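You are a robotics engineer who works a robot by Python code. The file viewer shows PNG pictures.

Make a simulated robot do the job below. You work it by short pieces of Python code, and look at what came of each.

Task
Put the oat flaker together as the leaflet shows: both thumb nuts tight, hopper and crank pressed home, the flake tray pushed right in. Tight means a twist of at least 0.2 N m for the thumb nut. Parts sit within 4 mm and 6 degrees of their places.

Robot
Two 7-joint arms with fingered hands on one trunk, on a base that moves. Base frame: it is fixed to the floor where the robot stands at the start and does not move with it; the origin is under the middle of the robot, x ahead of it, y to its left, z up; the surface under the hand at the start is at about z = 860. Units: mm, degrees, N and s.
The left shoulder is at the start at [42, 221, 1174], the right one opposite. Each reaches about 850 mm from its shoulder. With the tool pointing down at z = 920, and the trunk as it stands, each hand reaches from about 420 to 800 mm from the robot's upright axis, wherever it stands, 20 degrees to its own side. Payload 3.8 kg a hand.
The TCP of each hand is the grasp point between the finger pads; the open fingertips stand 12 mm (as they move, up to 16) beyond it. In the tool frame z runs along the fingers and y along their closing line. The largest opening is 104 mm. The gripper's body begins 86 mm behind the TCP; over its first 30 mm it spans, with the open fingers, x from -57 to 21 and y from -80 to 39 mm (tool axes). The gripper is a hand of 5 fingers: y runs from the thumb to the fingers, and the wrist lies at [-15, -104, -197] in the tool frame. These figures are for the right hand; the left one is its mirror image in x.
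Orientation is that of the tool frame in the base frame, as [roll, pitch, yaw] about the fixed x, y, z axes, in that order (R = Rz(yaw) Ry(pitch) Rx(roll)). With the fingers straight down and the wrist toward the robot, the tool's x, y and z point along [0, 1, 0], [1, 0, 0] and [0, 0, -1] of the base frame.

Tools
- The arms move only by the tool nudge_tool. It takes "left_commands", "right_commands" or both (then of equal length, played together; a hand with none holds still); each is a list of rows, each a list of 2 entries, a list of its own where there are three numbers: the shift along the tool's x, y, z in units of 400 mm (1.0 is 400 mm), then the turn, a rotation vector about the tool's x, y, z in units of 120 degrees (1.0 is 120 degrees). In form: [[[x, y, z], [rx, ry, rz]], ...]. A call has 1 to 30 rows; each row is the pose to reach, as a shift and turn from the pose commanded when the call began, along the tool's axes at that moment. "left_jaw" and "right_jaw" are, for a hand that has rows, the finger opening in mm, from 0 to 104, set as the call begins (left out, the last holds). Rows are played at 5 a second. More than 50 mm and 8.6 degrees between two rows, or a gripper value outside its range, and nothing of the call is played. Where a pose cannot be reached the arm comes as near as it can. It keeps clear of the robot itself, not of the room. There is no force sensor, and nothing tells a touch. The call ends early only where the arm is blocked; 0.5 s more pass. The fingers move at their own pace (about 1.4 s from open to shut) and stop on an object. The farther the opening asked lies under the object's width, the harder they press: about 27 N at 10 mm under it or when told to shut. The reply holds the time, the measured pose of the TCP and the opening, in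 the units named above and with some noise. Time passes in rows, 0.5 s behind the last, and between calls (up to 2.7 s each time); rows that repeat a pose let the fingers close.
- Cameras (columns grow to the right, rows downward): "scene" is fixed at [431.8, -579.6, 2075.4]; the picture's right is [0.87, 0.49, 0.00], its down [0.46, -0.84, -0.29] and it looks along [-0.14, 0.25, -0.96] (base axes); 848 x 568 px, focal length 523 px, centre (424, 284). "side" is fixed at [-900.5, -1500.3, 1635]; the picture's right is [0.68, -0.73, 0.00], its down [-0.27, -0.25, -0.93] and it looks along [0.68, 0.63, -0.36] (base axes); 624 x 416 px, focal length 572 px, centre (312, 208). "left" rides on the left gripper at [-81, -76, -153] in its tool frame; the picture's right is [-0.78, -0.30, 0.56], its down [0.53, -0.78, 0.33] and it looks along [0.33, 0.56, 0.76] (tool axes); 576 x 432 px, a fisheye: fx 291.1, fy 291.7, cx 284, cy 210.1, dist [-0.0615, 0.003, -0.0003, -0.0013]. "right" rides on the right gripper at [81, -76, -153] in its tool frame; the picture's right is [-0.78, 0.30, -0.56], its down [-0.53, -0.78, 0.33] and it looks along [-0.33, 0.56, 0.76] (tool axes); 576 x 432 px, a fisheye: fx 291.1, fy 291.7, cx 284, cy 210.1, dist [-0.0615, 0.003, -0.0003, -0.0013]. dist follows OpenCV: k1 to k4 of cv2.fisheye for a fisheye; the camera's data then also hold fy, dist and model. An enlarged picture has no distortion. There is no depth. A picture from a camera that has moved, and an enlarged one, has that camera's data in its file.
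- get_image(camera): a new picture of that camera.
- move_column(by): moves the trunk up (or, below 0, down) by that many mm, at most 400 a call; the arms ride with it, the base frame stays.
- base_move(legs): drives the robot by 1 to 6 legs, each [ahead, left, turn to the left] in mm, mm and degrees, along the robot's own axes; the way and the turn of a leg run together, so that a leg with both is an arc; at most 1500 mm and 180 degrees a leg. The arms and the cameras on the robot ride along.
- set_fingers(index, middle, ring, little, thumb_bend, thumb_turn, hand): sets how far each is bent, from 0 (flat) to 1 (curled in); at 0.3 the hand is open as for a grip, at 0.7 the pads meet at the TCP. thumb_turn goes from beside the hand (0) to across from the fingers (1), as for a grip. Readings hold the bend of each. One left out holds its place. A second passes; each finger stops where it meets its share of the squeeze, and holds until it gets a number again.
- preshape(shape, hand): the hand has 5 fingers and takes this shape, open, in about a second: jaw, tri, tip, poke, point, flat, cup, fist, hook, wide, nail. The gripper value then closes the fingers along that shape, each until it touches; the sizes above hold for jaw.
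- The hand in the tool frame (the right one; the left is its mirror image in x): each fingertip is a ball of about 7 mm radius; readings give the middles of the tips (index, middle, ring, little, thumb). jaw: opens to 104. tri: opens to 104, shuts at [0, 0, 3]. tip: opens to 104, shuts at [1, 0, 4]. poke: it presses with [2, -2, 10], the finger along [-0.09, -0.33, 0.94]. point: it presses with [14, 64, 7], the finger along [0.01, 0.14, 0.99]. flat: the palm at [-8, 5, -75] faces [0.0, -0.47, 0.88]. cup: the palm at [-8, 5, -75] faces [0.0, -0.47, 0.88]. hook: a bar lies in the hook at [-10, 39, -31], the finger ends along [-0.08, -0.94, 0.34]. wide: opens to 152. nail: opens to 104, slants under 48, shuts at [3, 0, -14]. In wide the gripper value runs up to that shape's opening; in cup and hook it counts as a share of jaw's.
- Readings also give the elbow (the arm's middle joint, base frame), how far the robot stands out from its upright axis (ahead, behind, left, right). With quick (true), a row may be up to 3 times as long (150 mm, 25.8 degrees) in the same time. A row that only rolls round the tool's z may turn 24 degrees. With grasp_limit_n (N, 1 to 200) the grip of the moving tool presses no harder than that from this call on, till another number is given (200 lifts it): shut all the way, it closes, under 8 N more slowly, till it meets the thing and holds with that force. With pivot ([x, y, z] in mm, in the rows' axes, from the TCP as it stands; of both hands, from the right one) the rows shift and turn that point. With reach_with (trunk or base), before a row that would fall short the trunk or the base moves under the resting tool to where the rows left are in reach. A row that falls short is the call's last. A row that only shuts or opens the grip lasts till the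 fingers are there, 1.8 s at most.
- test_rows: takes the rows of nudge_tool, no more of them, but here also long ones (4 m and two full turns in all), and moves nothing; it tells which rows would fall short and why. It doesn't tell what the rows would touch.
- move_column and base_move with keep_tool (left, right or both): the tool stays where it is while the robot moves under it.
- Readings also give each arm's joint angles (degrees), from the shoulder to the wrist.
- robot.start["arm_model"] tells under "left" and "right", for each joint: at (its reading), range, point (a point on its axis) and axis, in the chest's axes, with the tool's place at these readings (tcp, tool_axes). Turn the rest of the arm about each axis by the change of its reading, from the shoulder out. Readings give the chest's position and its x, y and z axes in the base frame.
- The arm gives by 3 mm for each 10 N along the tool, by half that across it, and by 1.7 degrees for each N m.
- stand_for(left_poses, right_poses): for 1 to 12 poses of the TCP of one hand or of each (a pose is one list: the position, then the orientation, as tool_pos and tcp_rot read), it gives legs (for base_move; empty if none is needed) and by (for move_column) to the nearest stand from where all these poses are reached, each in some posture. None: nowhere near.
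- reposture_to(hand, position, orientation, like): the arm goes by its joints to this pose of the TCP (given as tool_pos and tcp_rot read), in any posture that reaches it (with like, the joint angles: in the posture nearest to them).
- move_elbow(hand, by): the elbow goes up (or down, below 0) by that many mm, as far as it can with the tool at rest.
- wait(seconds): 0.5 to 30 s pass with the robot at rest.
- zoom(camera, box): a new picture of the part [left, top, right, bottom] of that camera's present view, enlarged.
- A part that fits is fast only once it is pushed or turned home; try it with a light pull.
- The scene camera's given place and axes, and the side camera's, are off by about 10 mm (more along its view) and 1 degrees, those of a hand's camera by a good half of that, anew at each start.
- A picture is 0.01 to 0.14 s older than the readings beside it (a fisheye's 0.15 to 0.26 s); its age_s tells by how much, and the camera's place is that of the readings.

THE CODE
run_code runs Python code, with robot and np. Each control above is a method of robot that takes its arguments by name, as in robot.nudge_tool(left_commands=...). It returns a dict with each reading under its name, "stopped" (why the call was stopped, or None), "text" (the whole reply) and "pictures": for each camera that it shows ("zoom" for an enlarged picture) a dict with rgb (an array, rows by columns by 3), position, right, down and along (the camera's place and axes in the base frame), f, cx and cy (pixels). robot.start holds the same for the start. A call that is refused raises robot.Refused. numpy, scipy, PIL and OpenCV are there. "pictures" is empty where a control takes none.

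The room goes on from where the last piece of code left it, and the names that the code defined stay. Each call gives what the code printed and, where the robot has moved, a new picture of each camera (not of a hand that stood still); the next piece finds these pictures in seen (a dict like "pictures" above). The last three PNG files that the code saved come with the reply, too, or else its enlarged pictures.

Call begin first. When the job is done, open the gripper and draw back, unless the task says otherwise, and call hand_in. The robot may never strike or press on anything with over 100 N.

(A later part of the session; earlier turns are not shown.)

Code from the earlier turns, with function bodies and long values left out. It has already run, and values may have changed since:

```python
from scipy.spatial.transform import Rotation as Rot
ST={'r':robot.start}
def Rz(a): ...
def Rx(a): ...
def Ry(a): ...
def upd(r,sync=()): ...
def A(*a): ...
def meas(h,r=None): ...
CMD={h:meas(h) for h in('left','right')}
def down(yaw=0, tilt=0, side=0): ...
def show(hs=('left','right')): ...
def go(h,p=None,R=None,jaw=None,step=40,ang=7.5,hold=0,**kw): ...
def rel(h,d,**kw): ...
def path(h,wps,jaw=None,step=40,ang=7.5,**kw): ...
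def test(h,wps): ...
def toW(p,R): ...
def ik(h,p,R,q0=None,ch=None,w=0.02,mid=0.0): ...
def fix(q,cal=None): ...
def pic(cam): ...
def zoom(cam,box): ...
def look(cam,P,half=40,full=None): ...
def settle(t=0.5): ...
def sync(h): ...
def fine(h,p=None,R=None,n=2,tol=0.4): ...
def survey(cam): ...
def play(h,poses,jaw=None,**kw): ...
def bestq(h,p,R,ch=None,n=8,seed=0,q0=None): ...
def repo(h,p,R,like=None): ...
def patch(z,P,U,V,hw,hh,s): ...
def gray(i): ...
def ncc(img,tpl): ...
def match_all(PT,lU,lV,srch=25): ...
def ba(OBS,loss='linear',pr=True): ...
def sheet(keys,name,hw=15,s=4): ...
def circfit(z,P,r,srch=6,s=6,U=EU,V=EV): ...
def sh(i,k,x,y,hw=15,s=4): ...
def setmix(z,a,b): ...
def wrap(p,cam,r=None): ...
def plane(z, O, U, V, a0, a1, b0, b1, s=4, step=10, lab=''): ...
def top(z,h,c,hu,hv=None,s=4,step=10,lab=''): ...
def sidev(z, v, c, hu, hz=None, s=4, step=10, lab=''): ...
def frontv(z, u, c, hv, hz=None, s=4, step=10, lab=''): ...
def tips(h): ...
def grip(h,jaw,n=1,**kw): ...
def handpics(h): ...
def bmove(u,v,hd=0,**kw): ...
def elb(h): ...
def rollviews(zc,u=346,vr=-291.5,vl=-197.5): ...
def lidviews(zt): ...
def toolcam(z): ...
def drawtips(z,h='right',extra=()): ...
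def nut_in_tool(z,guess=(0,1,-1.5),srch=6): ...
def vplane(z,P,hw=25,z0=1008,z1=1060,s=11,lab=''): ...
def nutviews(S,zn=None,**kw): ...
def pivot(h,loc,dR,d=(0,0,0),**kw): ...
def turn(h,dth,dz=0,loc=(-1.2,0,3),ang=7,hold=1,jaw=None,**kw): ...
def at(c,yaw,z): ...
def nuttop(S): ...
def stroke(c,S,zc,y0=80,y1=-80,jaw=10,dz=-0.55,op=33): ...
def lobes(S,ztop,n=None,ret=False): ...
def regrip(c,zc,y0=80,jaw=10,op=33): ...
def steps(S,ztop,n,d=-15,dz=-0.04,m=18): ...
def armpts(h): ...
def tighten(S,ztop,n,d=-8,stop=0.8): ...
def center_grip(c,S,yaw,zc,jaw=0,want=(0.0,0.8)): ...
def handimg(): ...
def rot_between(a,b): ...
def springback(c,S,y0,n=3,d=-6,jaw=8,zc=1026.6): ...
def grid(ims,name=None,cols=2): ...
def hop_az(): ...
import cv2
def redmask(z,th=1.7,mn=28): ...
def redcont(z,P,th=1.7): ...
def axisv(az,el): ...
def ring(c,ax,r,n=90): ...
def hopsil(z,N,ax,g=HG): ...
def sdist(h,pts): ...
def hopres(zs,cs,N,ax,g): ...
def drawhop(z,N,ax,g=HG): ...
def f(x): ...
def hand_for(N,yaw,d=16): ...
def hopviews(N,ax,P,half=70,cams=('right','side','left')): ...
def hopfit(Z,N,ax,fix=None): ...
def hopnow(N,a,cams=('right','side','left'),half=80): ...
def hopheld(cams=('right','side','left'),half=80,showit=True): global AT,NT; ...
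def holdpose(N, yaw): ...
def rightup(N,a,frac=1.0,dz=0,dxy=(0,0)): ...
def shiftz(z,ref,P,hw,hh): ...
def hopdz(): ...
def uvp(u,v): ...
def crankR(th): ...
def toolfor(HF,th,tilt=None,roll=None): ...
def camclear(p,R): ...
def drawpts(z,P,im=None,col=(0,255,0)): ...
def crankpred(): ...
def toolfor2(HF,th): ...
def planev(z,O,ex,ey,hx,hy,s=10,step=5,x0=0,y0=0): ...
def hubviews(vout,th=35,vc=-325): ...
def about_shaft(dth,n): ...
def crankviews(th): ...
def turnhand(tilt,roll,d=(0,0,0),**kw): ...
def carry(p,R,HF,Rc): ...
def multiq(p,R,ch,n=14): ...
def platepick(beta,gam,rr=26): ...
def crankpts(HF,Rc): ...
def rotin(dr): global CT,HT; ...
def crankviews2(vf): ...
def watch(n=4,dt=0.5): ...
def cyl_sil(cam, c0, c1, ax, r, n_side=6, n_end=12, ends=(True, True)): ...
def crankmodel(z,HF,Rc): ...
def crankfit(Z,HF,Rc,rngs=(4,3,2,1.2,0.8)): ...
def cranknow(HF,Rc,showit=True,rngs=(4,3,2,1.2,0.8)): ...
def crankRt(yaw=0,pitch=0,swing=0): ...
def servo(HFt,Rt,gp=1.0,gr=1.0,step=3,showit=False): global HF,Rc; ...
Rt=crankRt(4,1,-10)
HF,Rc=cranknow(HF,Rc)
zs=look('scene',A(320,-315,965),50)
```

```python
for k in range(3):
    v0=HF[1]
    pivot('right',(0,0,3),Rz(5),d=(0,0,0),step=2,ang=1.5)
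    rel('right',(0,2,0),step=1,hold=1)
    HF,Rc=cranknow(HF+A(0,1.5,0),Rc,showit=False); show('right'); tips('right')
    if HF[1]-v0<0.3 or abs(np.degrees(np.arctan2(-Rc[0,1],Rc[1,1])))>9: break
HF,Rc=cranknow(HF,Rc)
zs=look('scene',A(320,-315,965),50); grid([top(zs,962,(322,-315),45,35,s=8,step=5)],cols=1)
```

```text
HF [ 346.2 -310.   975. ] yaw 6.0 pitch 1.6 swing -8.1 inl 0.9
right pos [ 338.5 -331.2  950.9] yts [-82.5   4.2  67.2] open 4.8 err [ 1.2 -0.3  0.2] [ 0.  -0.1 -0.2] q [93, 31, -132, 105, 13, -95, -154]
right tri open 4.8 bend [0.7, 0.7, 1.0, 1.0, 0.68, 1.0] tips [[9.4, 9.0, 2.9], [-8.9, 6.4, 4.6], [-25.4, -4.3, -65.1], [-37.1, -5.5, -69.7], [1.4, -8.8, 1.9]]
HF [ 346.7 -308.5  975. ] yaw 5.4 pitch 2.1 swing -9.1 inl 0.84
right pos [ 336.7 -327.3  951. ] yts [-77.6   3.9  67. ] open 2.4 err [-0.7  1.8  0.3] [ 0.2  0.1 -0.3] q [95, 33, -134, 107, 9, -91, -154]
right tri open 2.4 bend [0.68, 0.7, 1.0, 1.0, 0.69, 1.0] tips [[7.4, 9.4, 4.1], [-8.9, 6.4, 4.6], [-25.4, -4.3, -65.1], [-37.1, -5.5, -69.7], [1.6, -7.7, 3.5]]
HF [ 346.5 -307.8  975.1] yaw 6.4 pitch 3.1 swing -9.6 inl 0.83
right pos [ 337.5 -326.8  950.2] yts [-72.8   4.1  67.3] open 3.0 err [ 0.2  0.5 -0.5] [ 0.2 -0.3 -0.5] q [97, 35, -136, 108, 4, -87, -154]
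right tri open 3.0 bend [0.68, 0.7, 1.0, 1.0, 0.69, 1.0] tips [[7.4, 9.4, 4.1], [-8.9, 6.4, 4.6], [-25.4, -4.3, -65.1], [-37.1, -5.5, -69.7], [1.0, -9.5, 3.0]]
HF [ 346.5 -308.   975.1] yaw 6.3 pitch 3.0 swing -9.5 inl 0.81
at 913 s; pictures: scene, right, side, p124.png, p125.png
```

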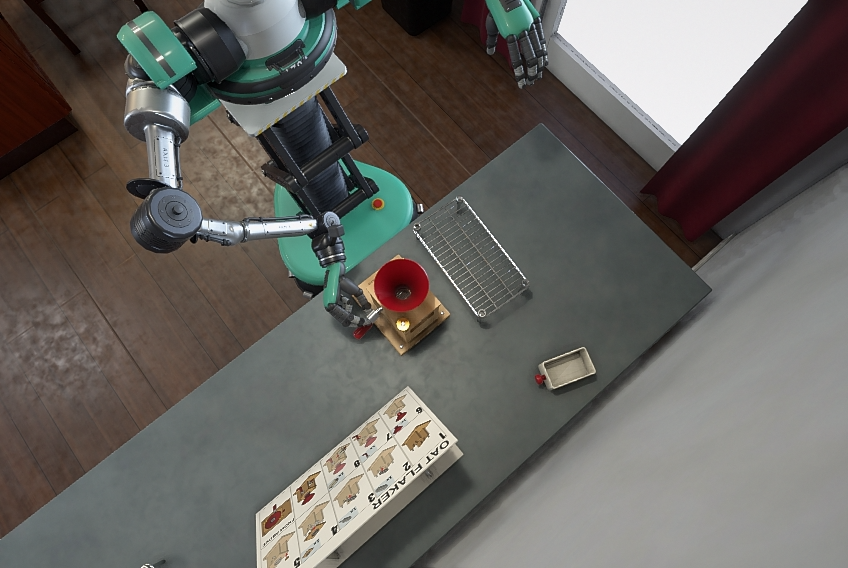

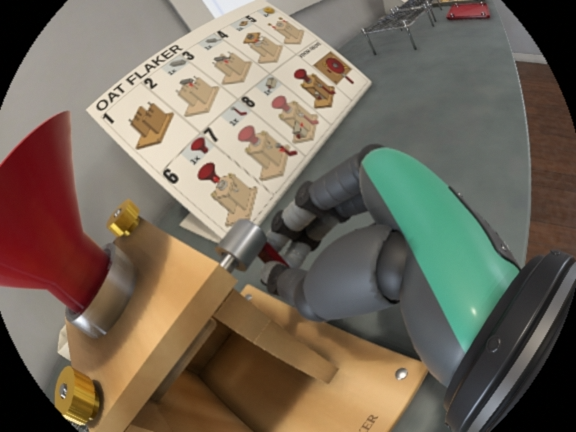

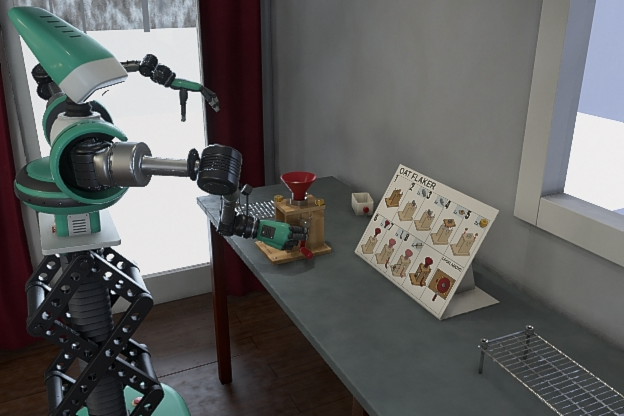

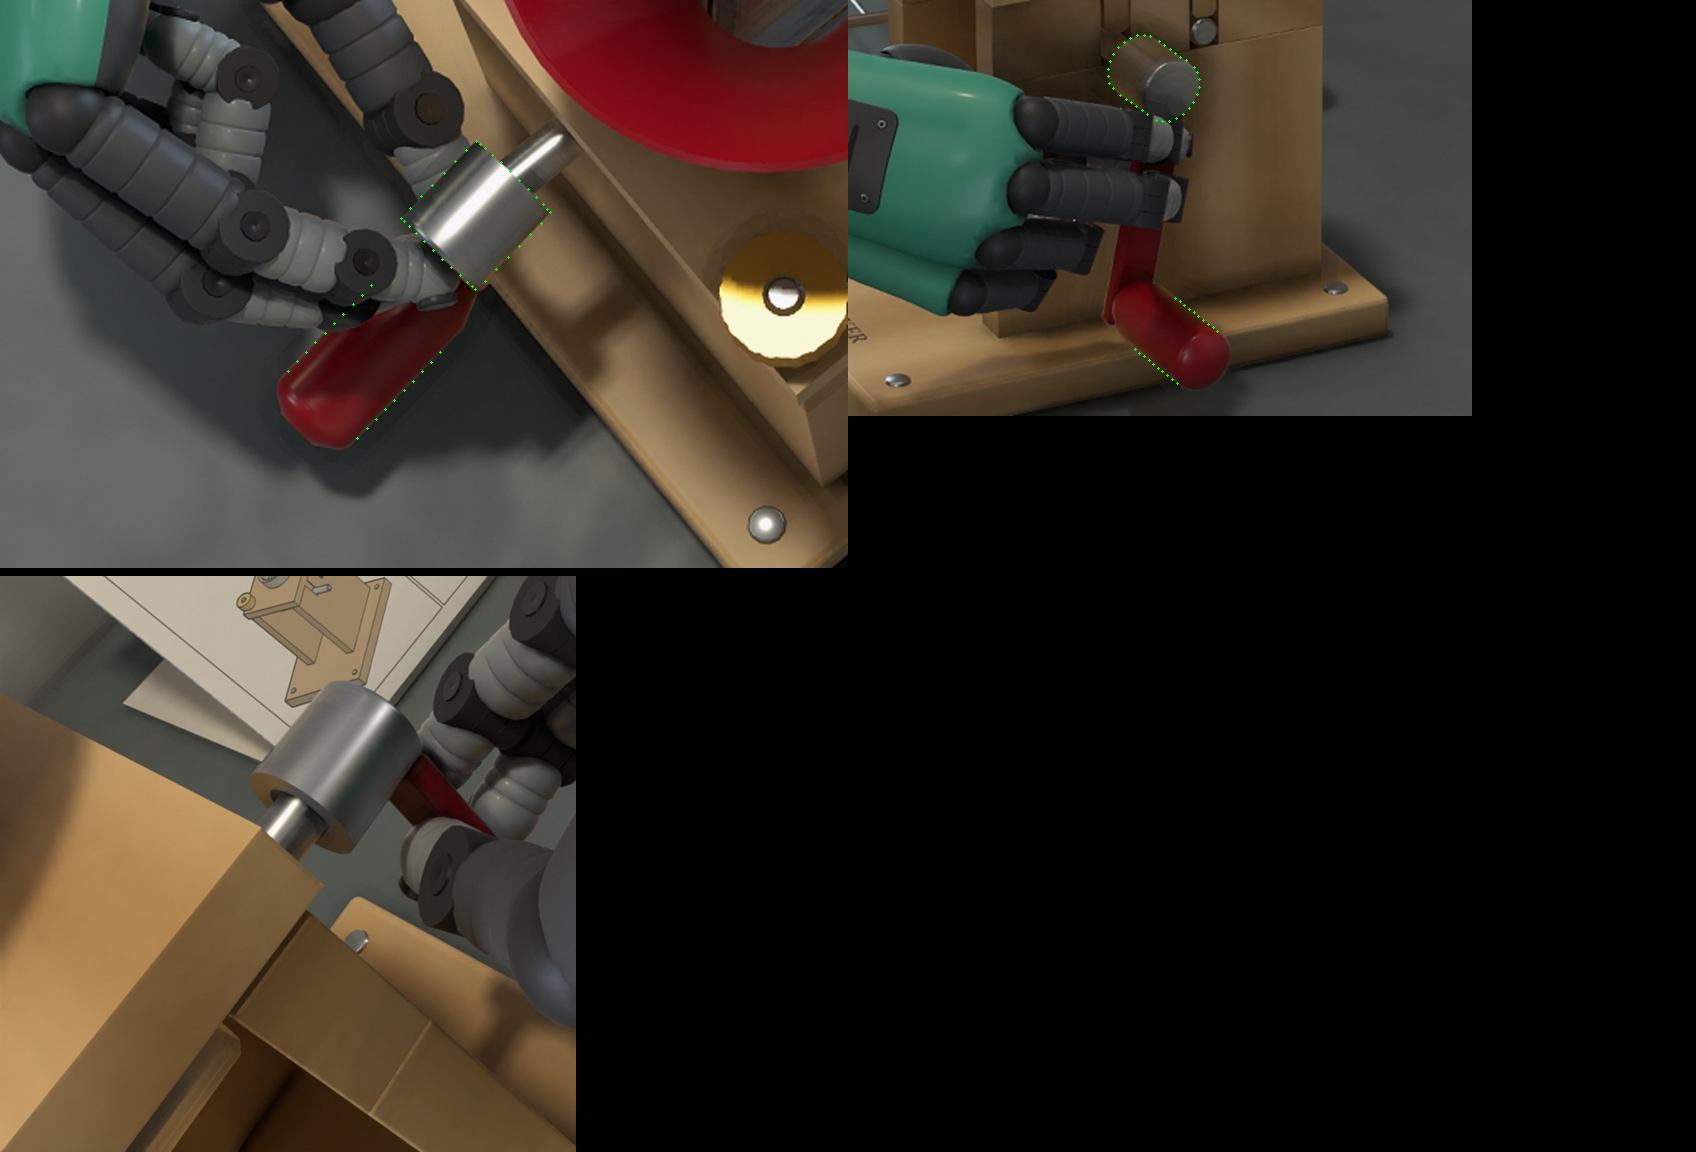

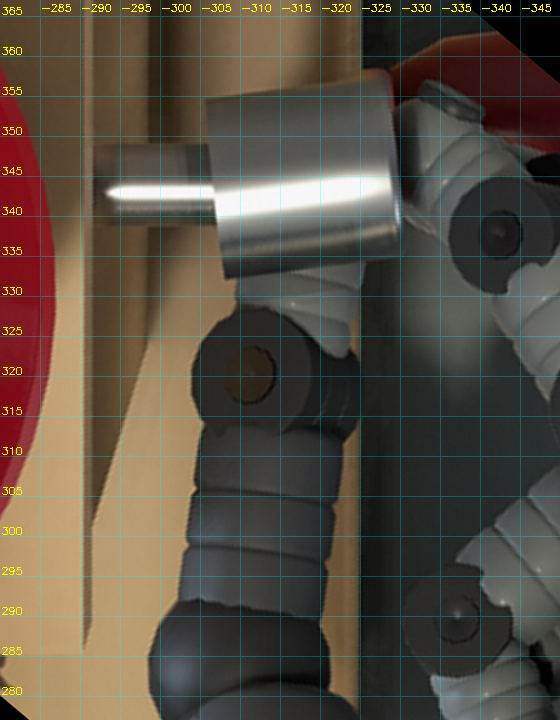

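```python
pivot('right',(0,0,3),Rz(-3),step=2,ang=1.5)
p,R=CMD['right']; c=A(346.7,-308,975); n=6; dth=-9.0
w=[(c+Ry(dth*k/n)@(p-c)+A(0,3.0*k/n,0),Ry(dth*k/n)@R) for k in range(1,n+1)]
play('right',w+[w[-1]]); show('right'); tips('right')
HF,Rc=cranknow(HF+A(0,2,0),Ry(-9)@Rc)
zs=look('scene',A(320,-315,965),50); grid([top(zs,962,(322,-315),45,35,s=8,step=5)],cols=1)
```

```text
right pos [ 342.2 -325.9  949.3] yts [-76.2   6.4  75.6] open 4.5 err [ 0.9 -1.7 -0.3] [-0.   0.2 -0.1] q [90, 31, -135, 102, -2, -95, -148]
right tri open 4.5 bend [0.67, 0.7, 1.0, 1.0, 0.69, 1.0] tips [[9.0, 10.2, 4.2], [-9.6, 7.7, 4.3], [-25.4, -4.3, -65.1], [-37.1, -5.5, -69.7], [0.3, -8.7, 2.0]]
HF [ 346.5 -307.1  975. ] yaw 6.3 pitch 2.6 swing -1.0 inl 0.9
at 915 s; pictures: scene, right, side, p126.png, p127.png
```

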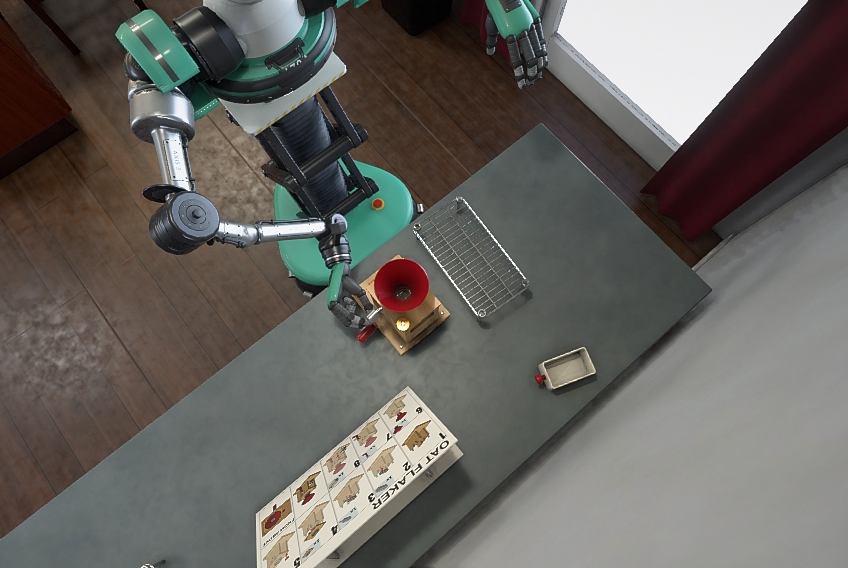

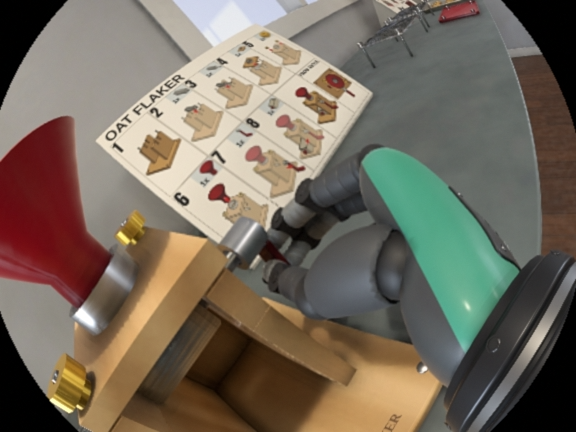

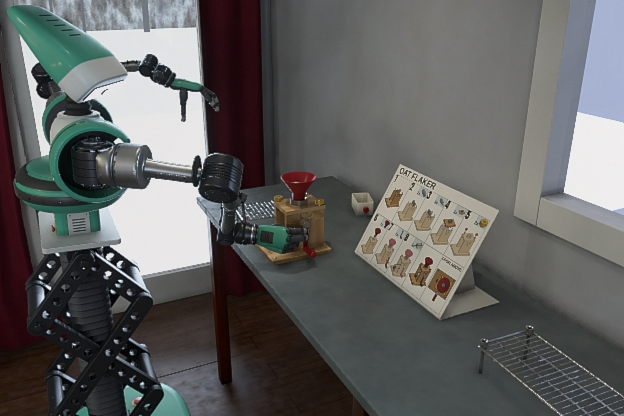

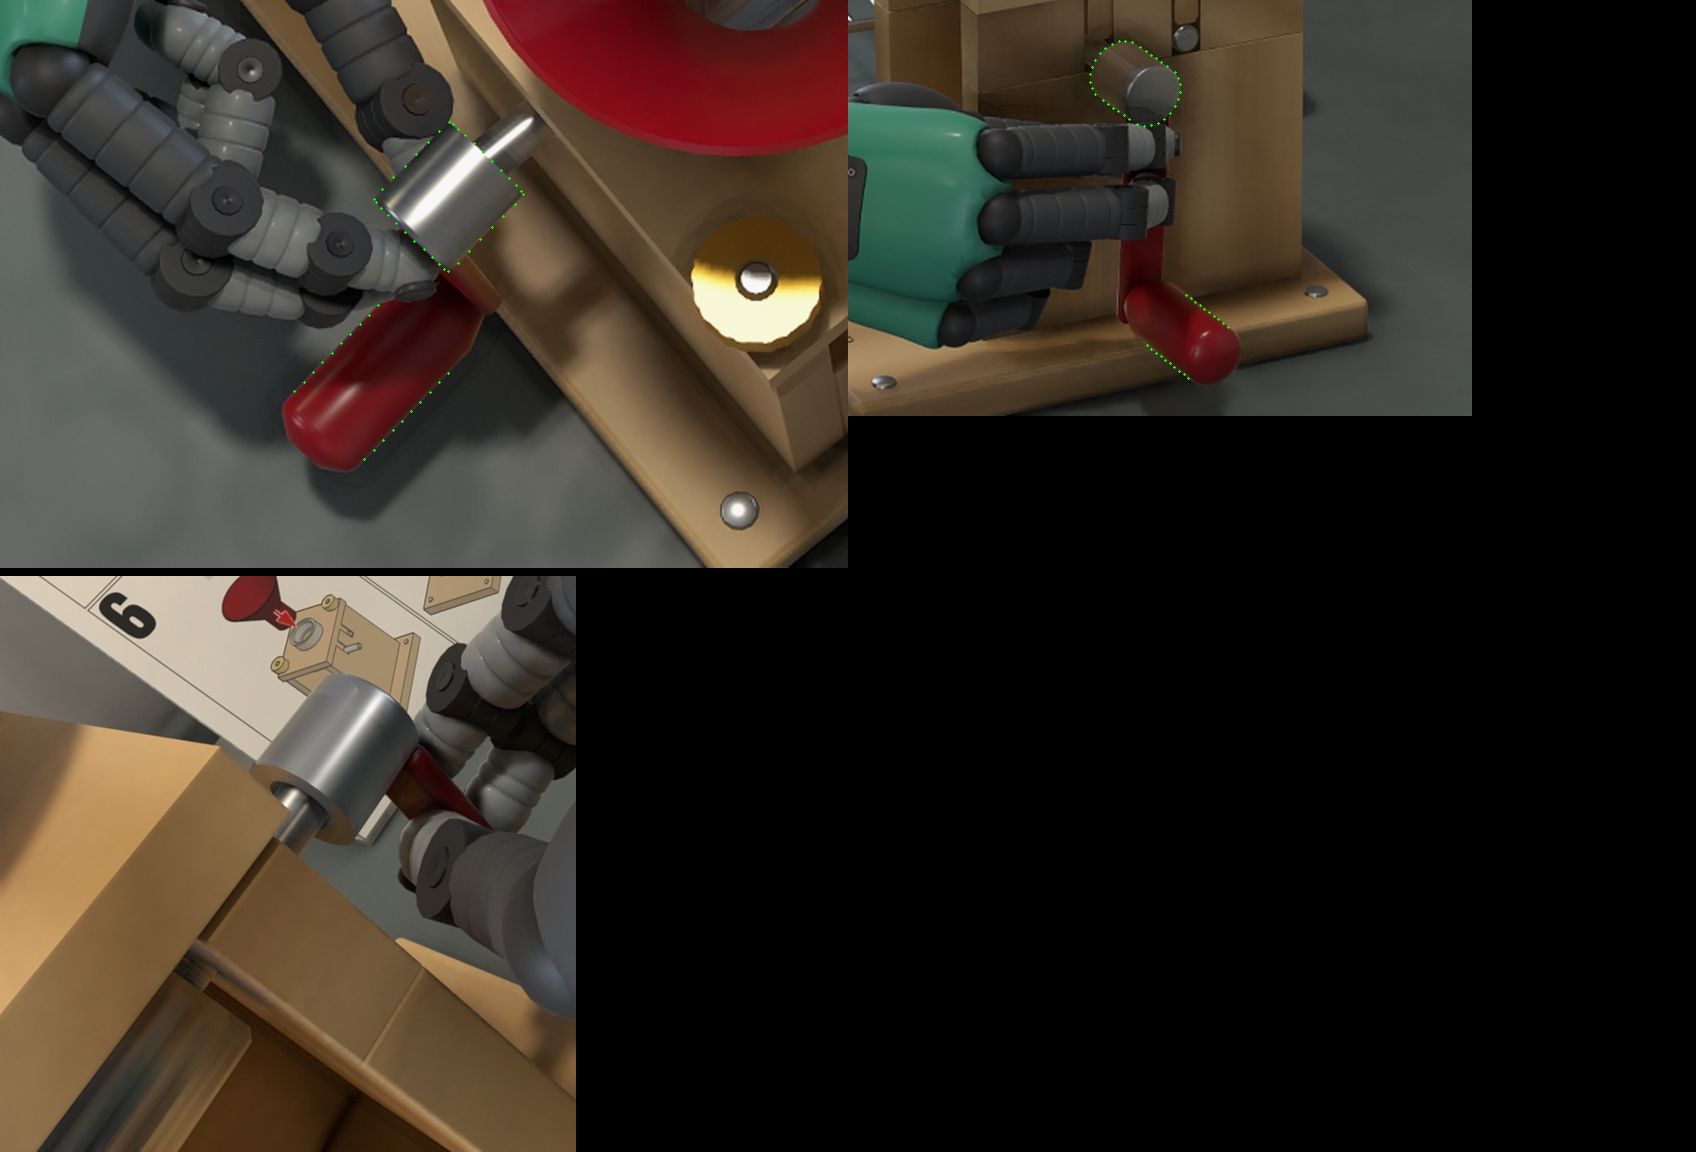

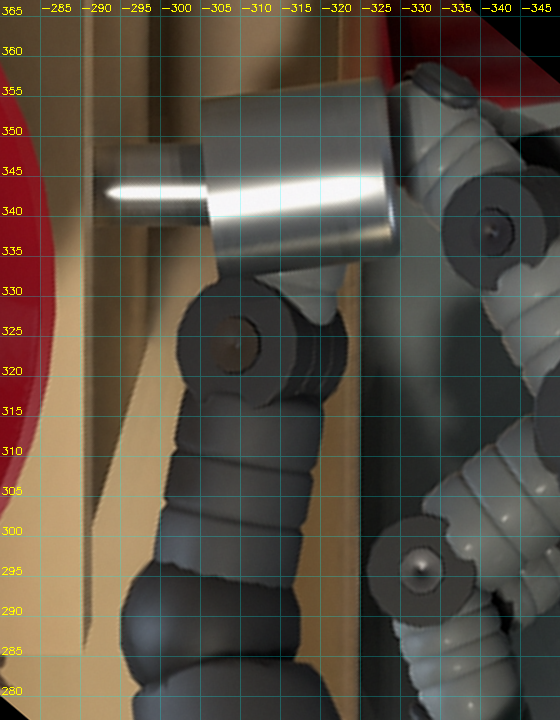

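```python
rel('right',(0,-1,0),step=1)
grip('right',12,n=3); tips('right'); show('right')
for i in range(4):
    HF,Rc=cranknow(HF,Rc,showit=(i==3)); 
    if i<3: settle(0.7)
zs=look('scene',A(320,-315,965),50); grid([top(zs,962,(322,-315),45,35,s=8,step=5)],cols=1)
```

```text
right tri open 11.7 bend [0.64, 0.67, 1.0, 1.0, 0.66, 1.0] tips [[7.9, 13.4, 3.8], [-8.5, 11.2, 3.2], [-25.4, -4.3, -65.1], [-37.1, -5.5, -69.7], [0.7, -11.8, 3.7]]
right pos [ 342.8 -323.8  950.8] yts [-75.9   6.6  75.7] open 11.7 err [1.5 1.4 1.2] [-0.2  0.   0.2] q [90, 31, -135, 102, -2, -94, -148]
HF [ 346.6 -307.2  974.9] yaw 5.0 pitch 2.7 swing -1.7 inl 0.86
HF [ 346.6 -307.1  975. ] yaw 4.4 pitch 3.9 swing -2.9 inl 0.85
HF [ 346.6 -307.1  975. ] yaw 4.4 pitch 3.7 swing -2.9 inl 0.84
HF [ 346.6 -307.   975. ] yaw 4.6 pitch 3.7 swing -2.4 inl 0.86
at 919 s; pictures: scene, right, side, p128.png, p129.png
```

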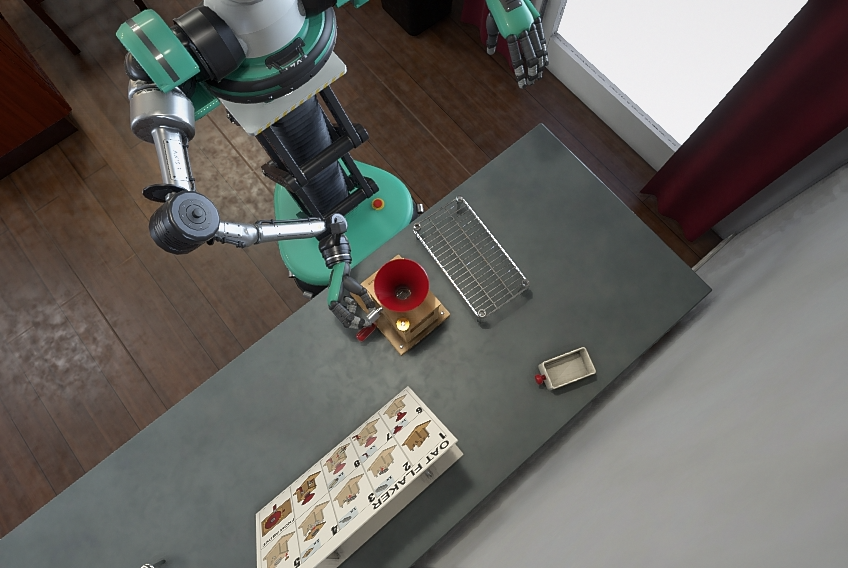

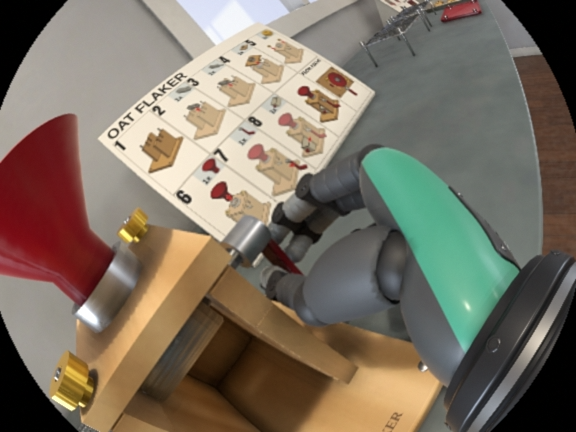

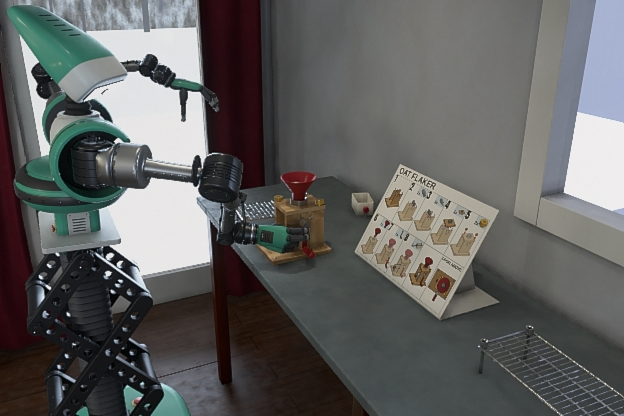

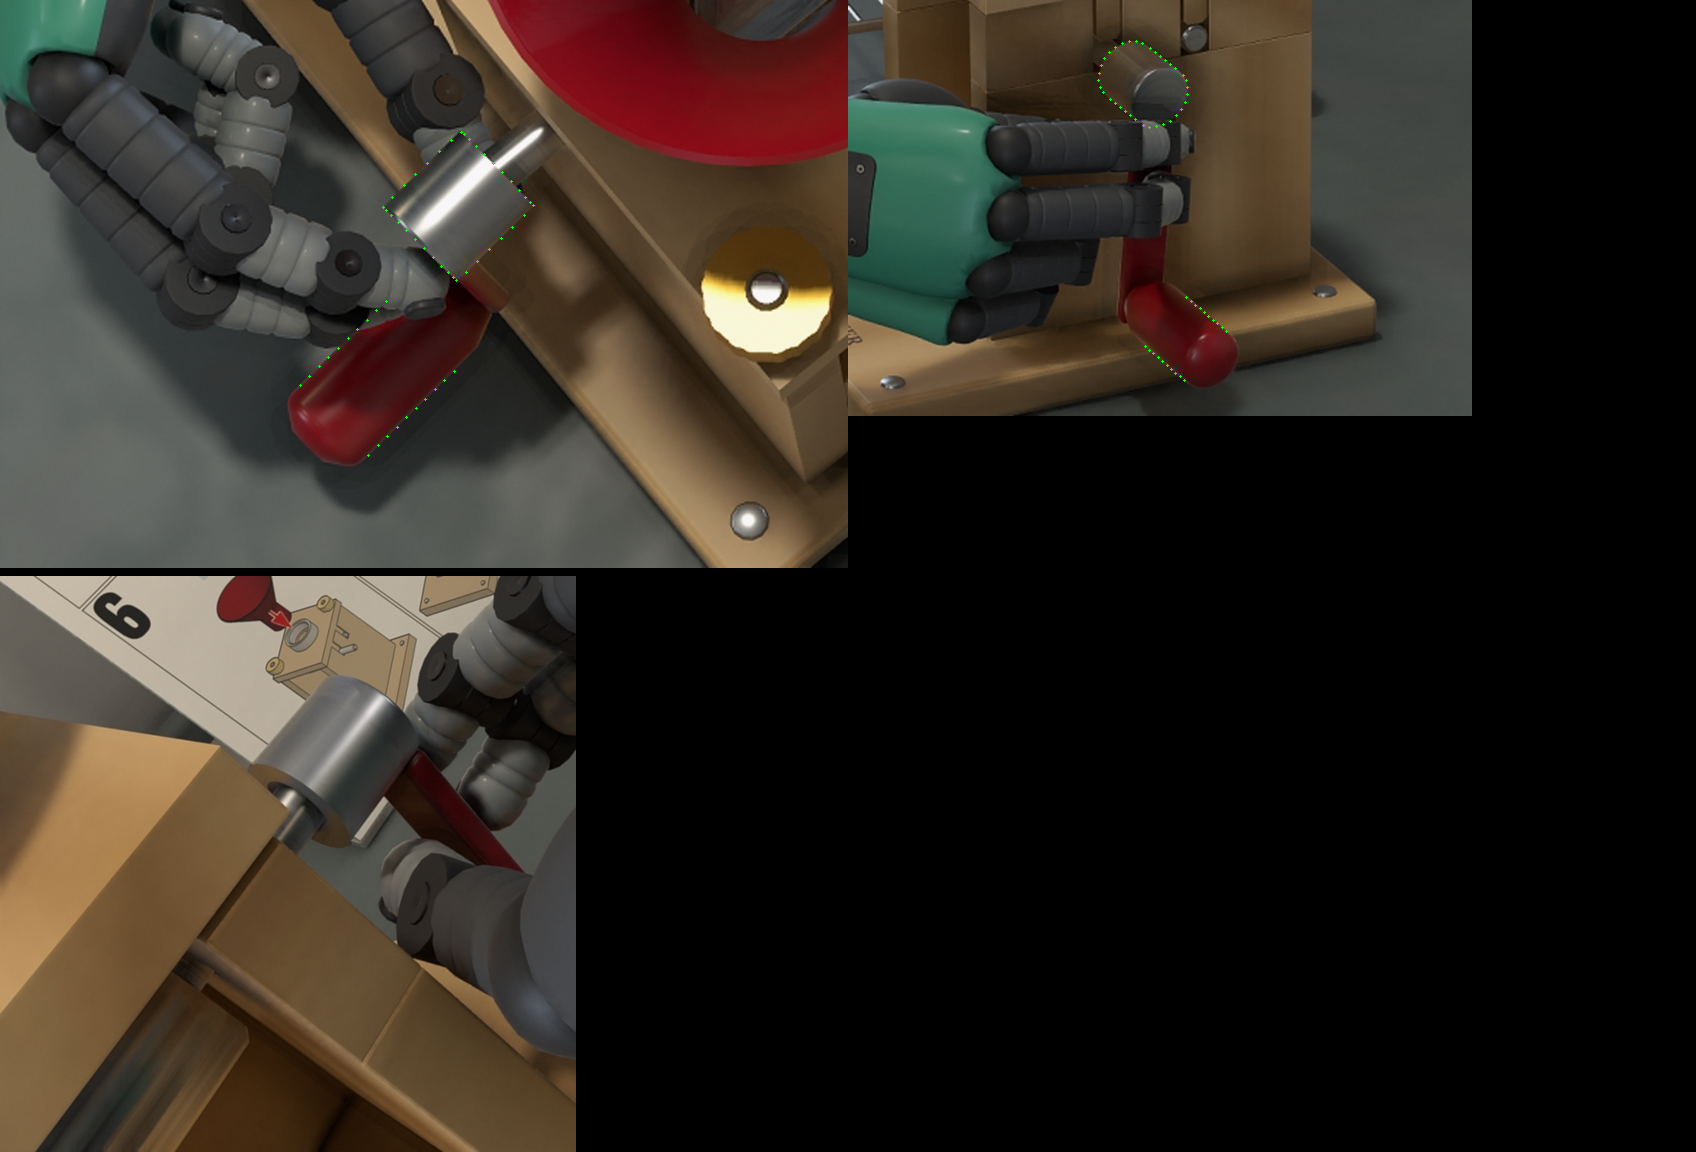

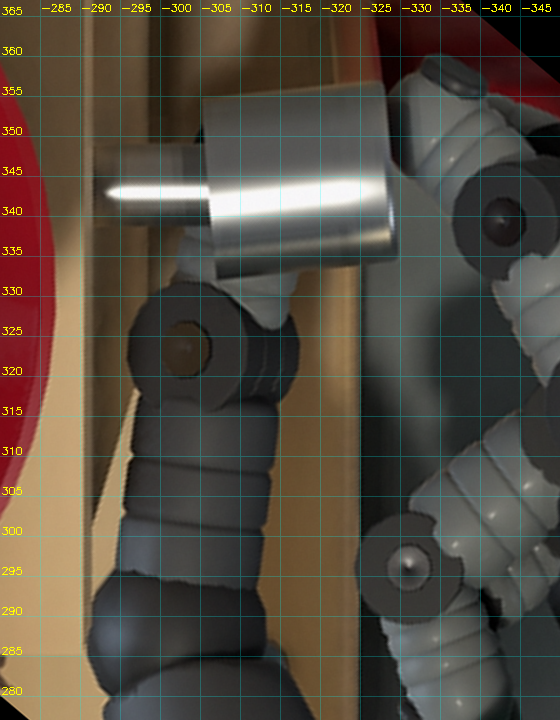

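```python
rel('right',(0,-2.5,0),step=1,hold=1); show('right')
for i in range(3):
    settle(0.7); HF,Rc=cranknow(HF,Rc,showit=(i==2))
```

```text
right pos [ 340.7 -324.8  950.1] yts [-75.9   6.6  75.7] open 13.1 err [-0.6  2.9  0.5] [-0.2  0.   0.2] q [90, 32, -135, 102, -2, -94, -148]
HF [ 346.6 -307.2  975.1] yaw 3.6 pitch 4.0 swing -2.9 inl 0.83
HF [ 346.7 -307.2  975.1] yaw 3.6 pitch 3.9 swing -2.9 inl 0.85
HF [ 346.7 -307.1  975.1] yaw 3.7 pitch 4.1 swing -3.0 inl 0.85
at 923 s; pictures: scene, side, p130.png
```

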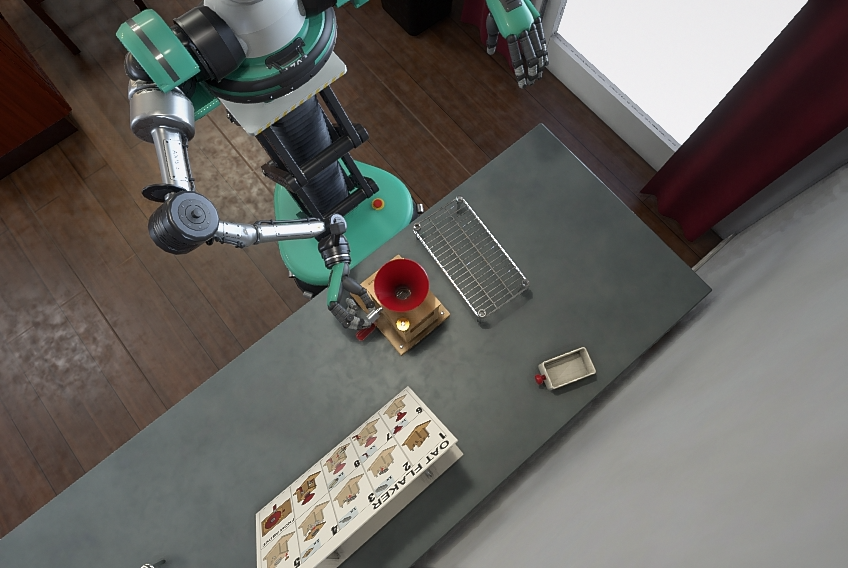

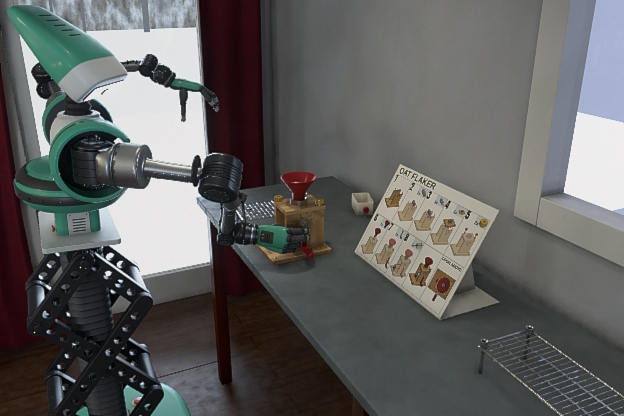

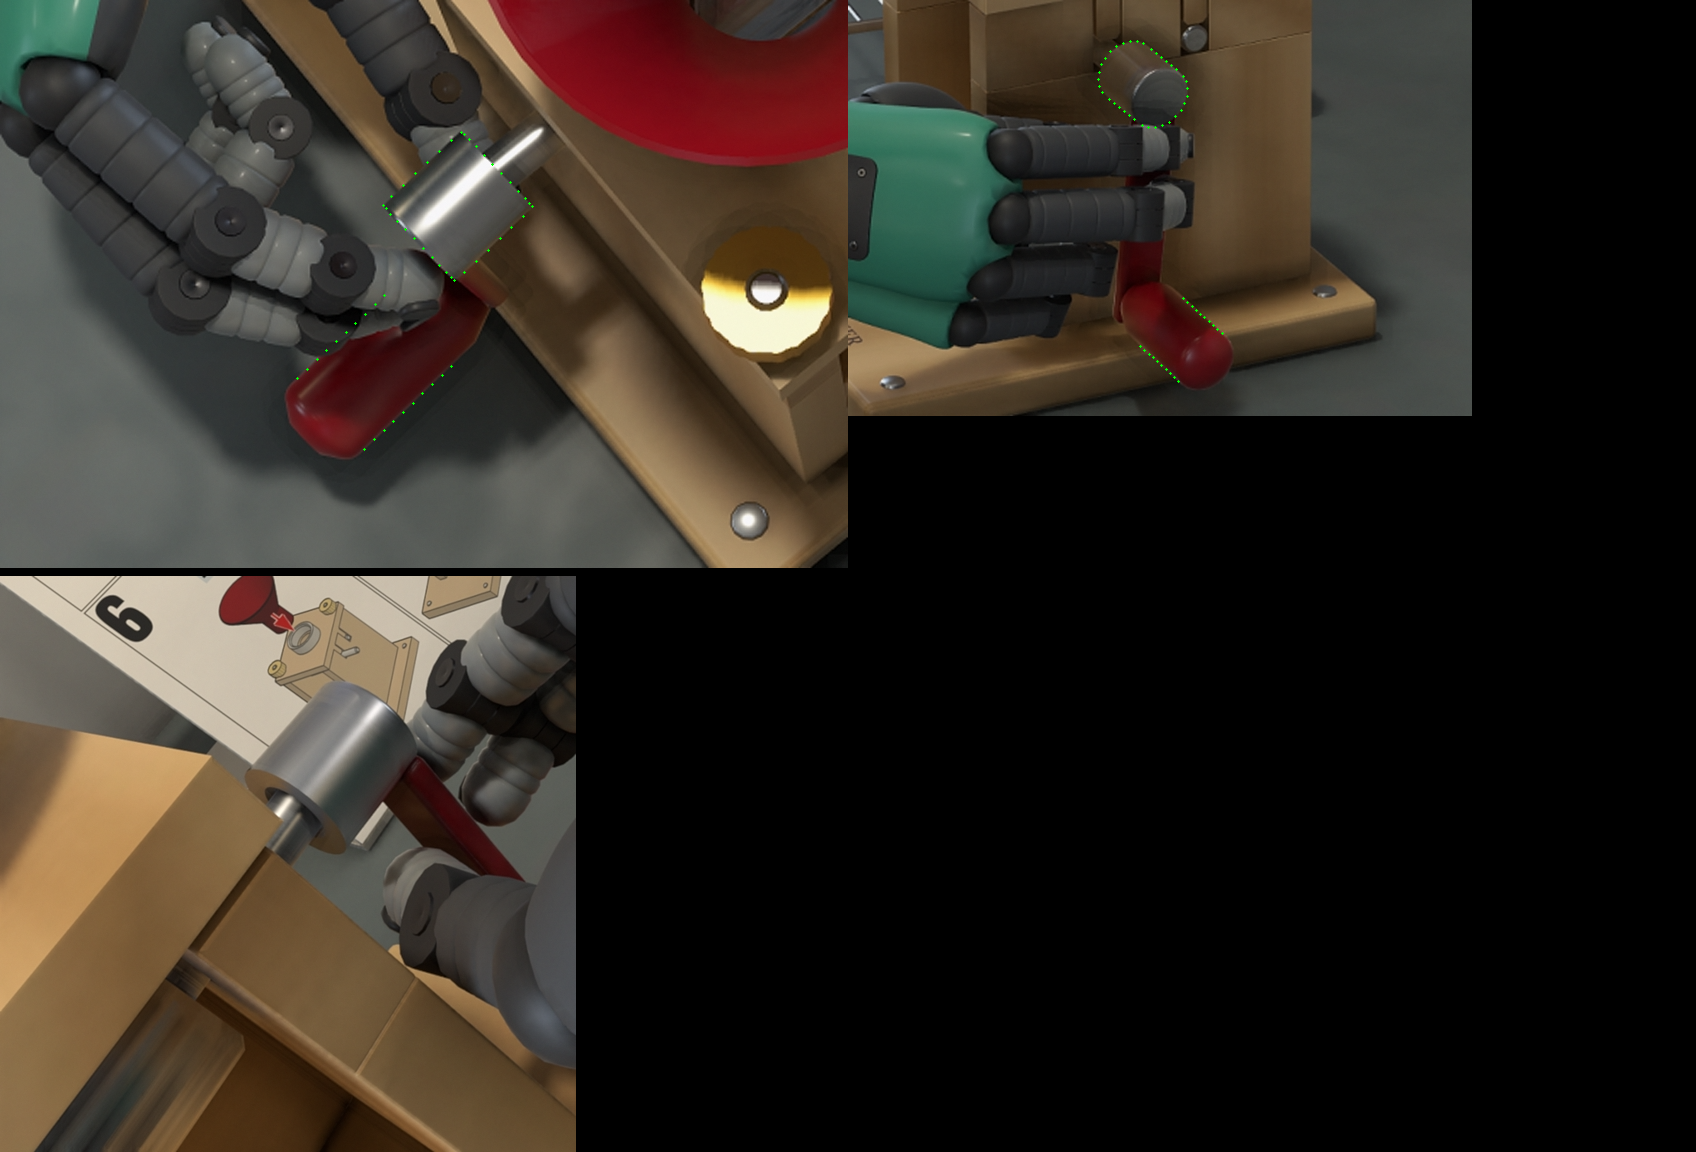

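```python
rel('right',(0,-2.5,0),jaw=16,step=1,hold=1)
rel('right',(-22,-1,0),step=3); rel('right',(-25,-20,10),step=10); show('right')
HF,Rc=cranknow(HF,Rc,showit=False)
Rpk=down(-22,0,72); PT=A(2,-2,10)
def pokepose(P): return np.array(P)-Rpk@PT,Rpk
BK=A(347.5,-329.3,974.5)
w=[(A(290,-380,985),down(-55,0,74)),pokepose(BK+A(-10,-45,8)),pokepose(BK+A(0,-20,0))]
print(test('right',w+[pokepose(BK+A(0,12,0))])); print(Rpk@A(-0.09,-0.33,0.94))
go('right',*w[0],step=20,ang=6)
upd(robot.preshape(shape='poke',hand='right')); tips('right')
path('right',w[1:],step=15,ang=6,grasp_limit_n=200); show('right'); print(armpts('right')); settle(0.5)
HF,Rc=cranknow(HF,Rc)
```

```text
right pos [ 295.1 -350.2  958.7] yts [-75.9   6.6  75.7] open 14.3 err [ 0.8  1.  -0.9] [-0.2  0.   0.2] q [89, 41, -135, 114, -9, -99, -150]
HF [ 346.6 -307.2  975.1] yaw 3.9 pitch 4.1 swing -3.1 inl 0.88
every row is in reach
right fingertips at the last pose, as now bent (base frame): [[222.0, -434.0, 984.0], [219.0, -438.0, 967.0], [161.0, -467.0, 970.0], [153.0, -474.0, 961.0], [197.0, -415.0, 975.0]]
[ 0.02  0.93 -0.38]
right poke open 0.0 bend [0.7, 0.9, 0.93, 0.92, 1.0, 0.93] tips [[2.2, 4.4, 4.2], [-9.4, -3.8, -41.9], [-25.1, -7.6, -52.2], [-37.7, -8.8, -55.9], [11.3, 1.3, -39.1]]
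right pos [ 347.  -356.1  976.2] yts [-22.2   0.1  72. ] open 0.0 err [1.4 3.3 0.5] [-0.  -0.1 -0.2] q [87, 67, -120, 95, -92, -21, -106]
[[-67.0, -609.0, 1212.0], [20.0, -591.0, 1149.0], [177.0, -496.0, 1022.0]]
HF [ 346.6 -307.2  975. ] yaw 4.1 pitch 4.3 swing -3.3 inl 0.95
at 932 s; pictures: scene, right, side, p131.png
```

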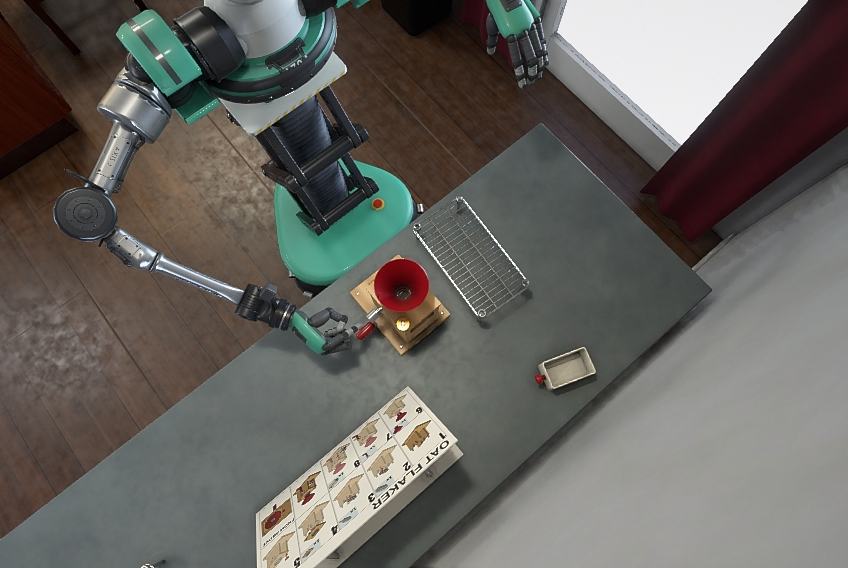

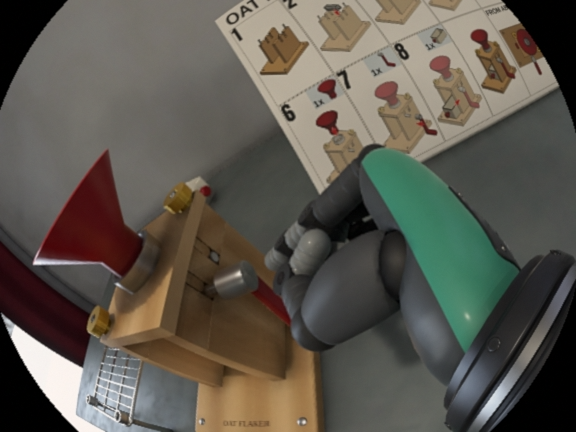

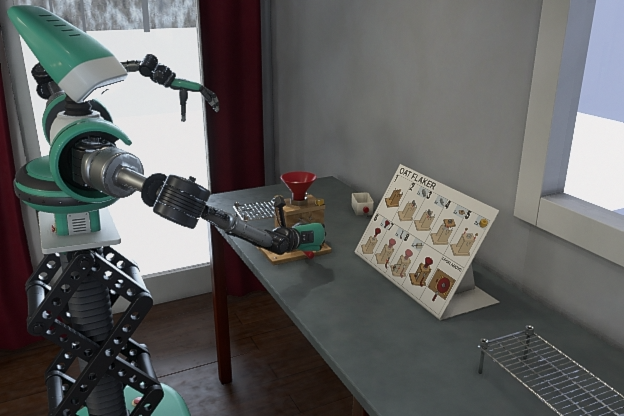

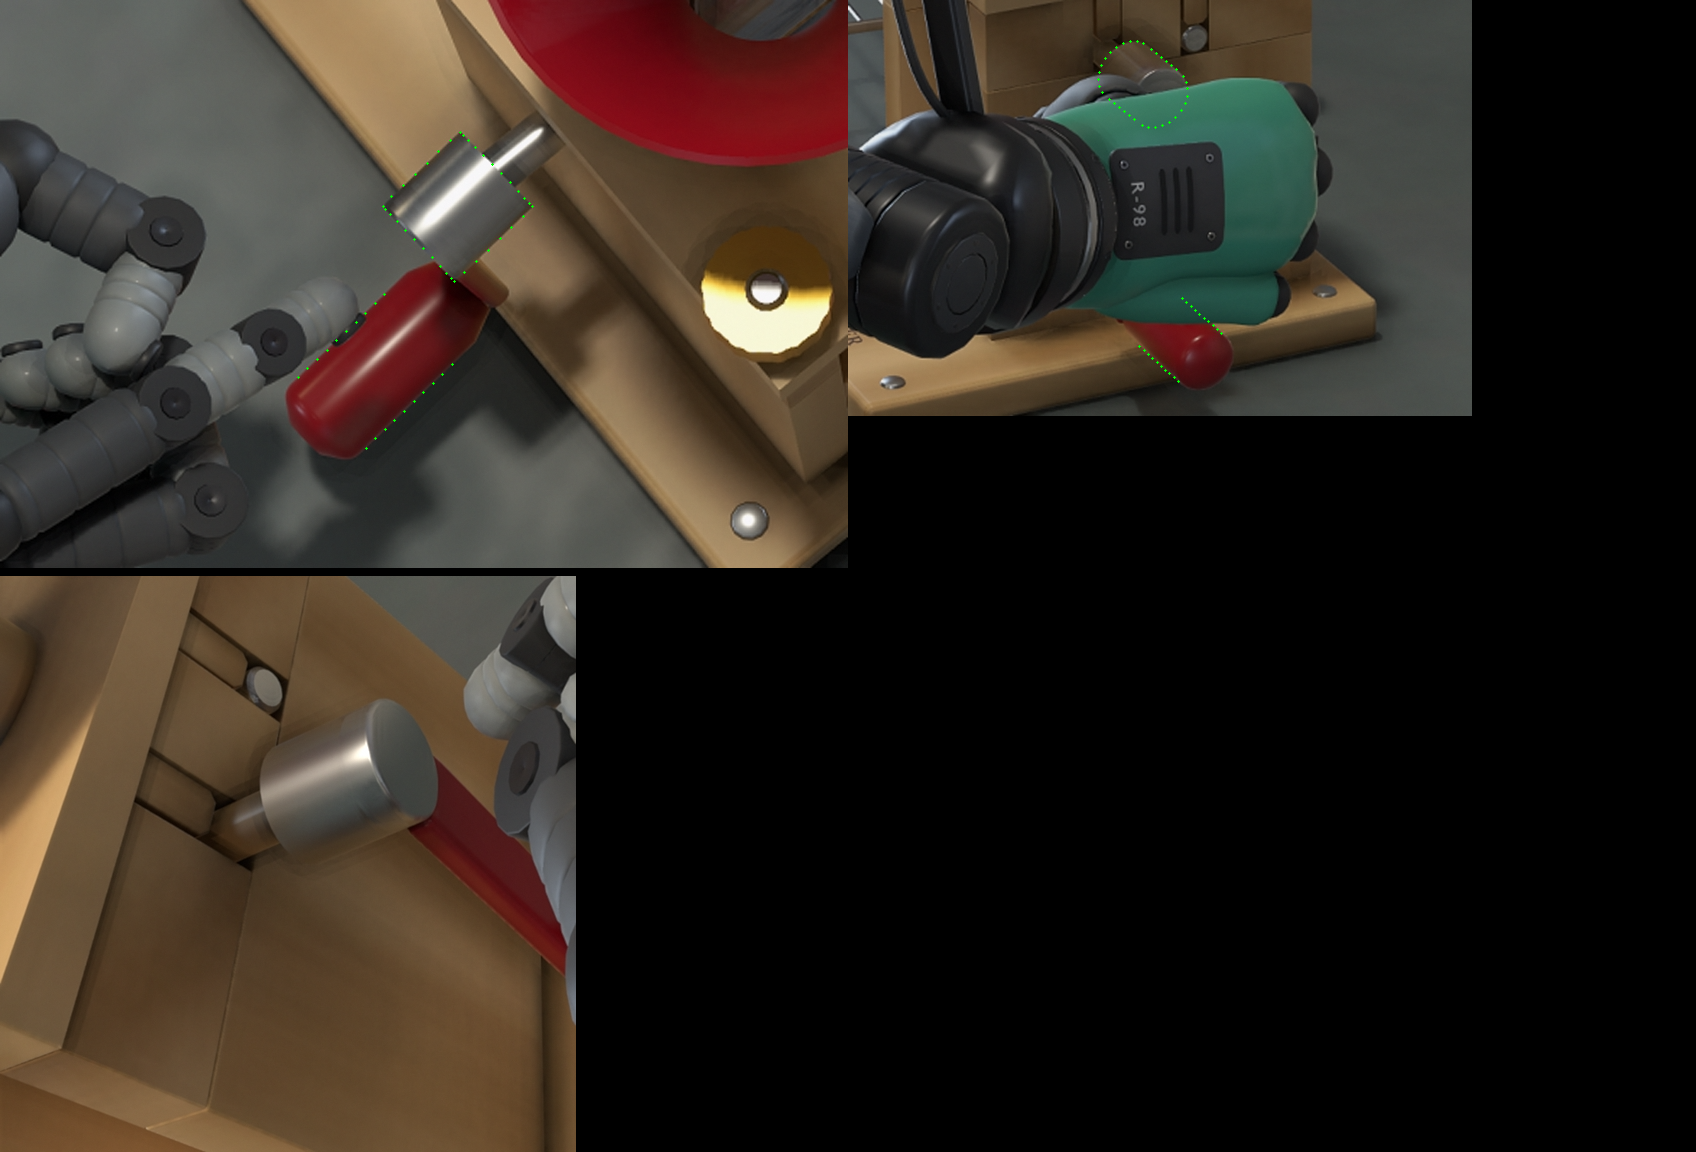

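```python
def ball():
    p,R=meas('right'); return p+R@np.array(ST['r']['right_fingertips'][0])
print(ball())
d=A(347.3,-339.5,976)-ball(); rel('right',d,step=4,hold=1); print(ball()); show('right')
zs=look('scene',A(346,-330,975),40); zr=look('right',A(346,-328,975),35)
grid([top(zs,975,(346.7,-325),22,35,s=11,step=5),zr['rgb']],cols=2)
```

```text
[ 347.07 -353.07  978.73]
[ 347.94 -339.99  975.53]
right pos [ 346.6 -343.5  973.7] yts [-22.2   0.1  72. ] open 0.0 err [0.8 2.4 0.7] [-0.  -0.1 -0.2] q [85, 65, -118, 96, -86, -21, -111]
at 934 s; pictures: scene, right, side, p132.png
```

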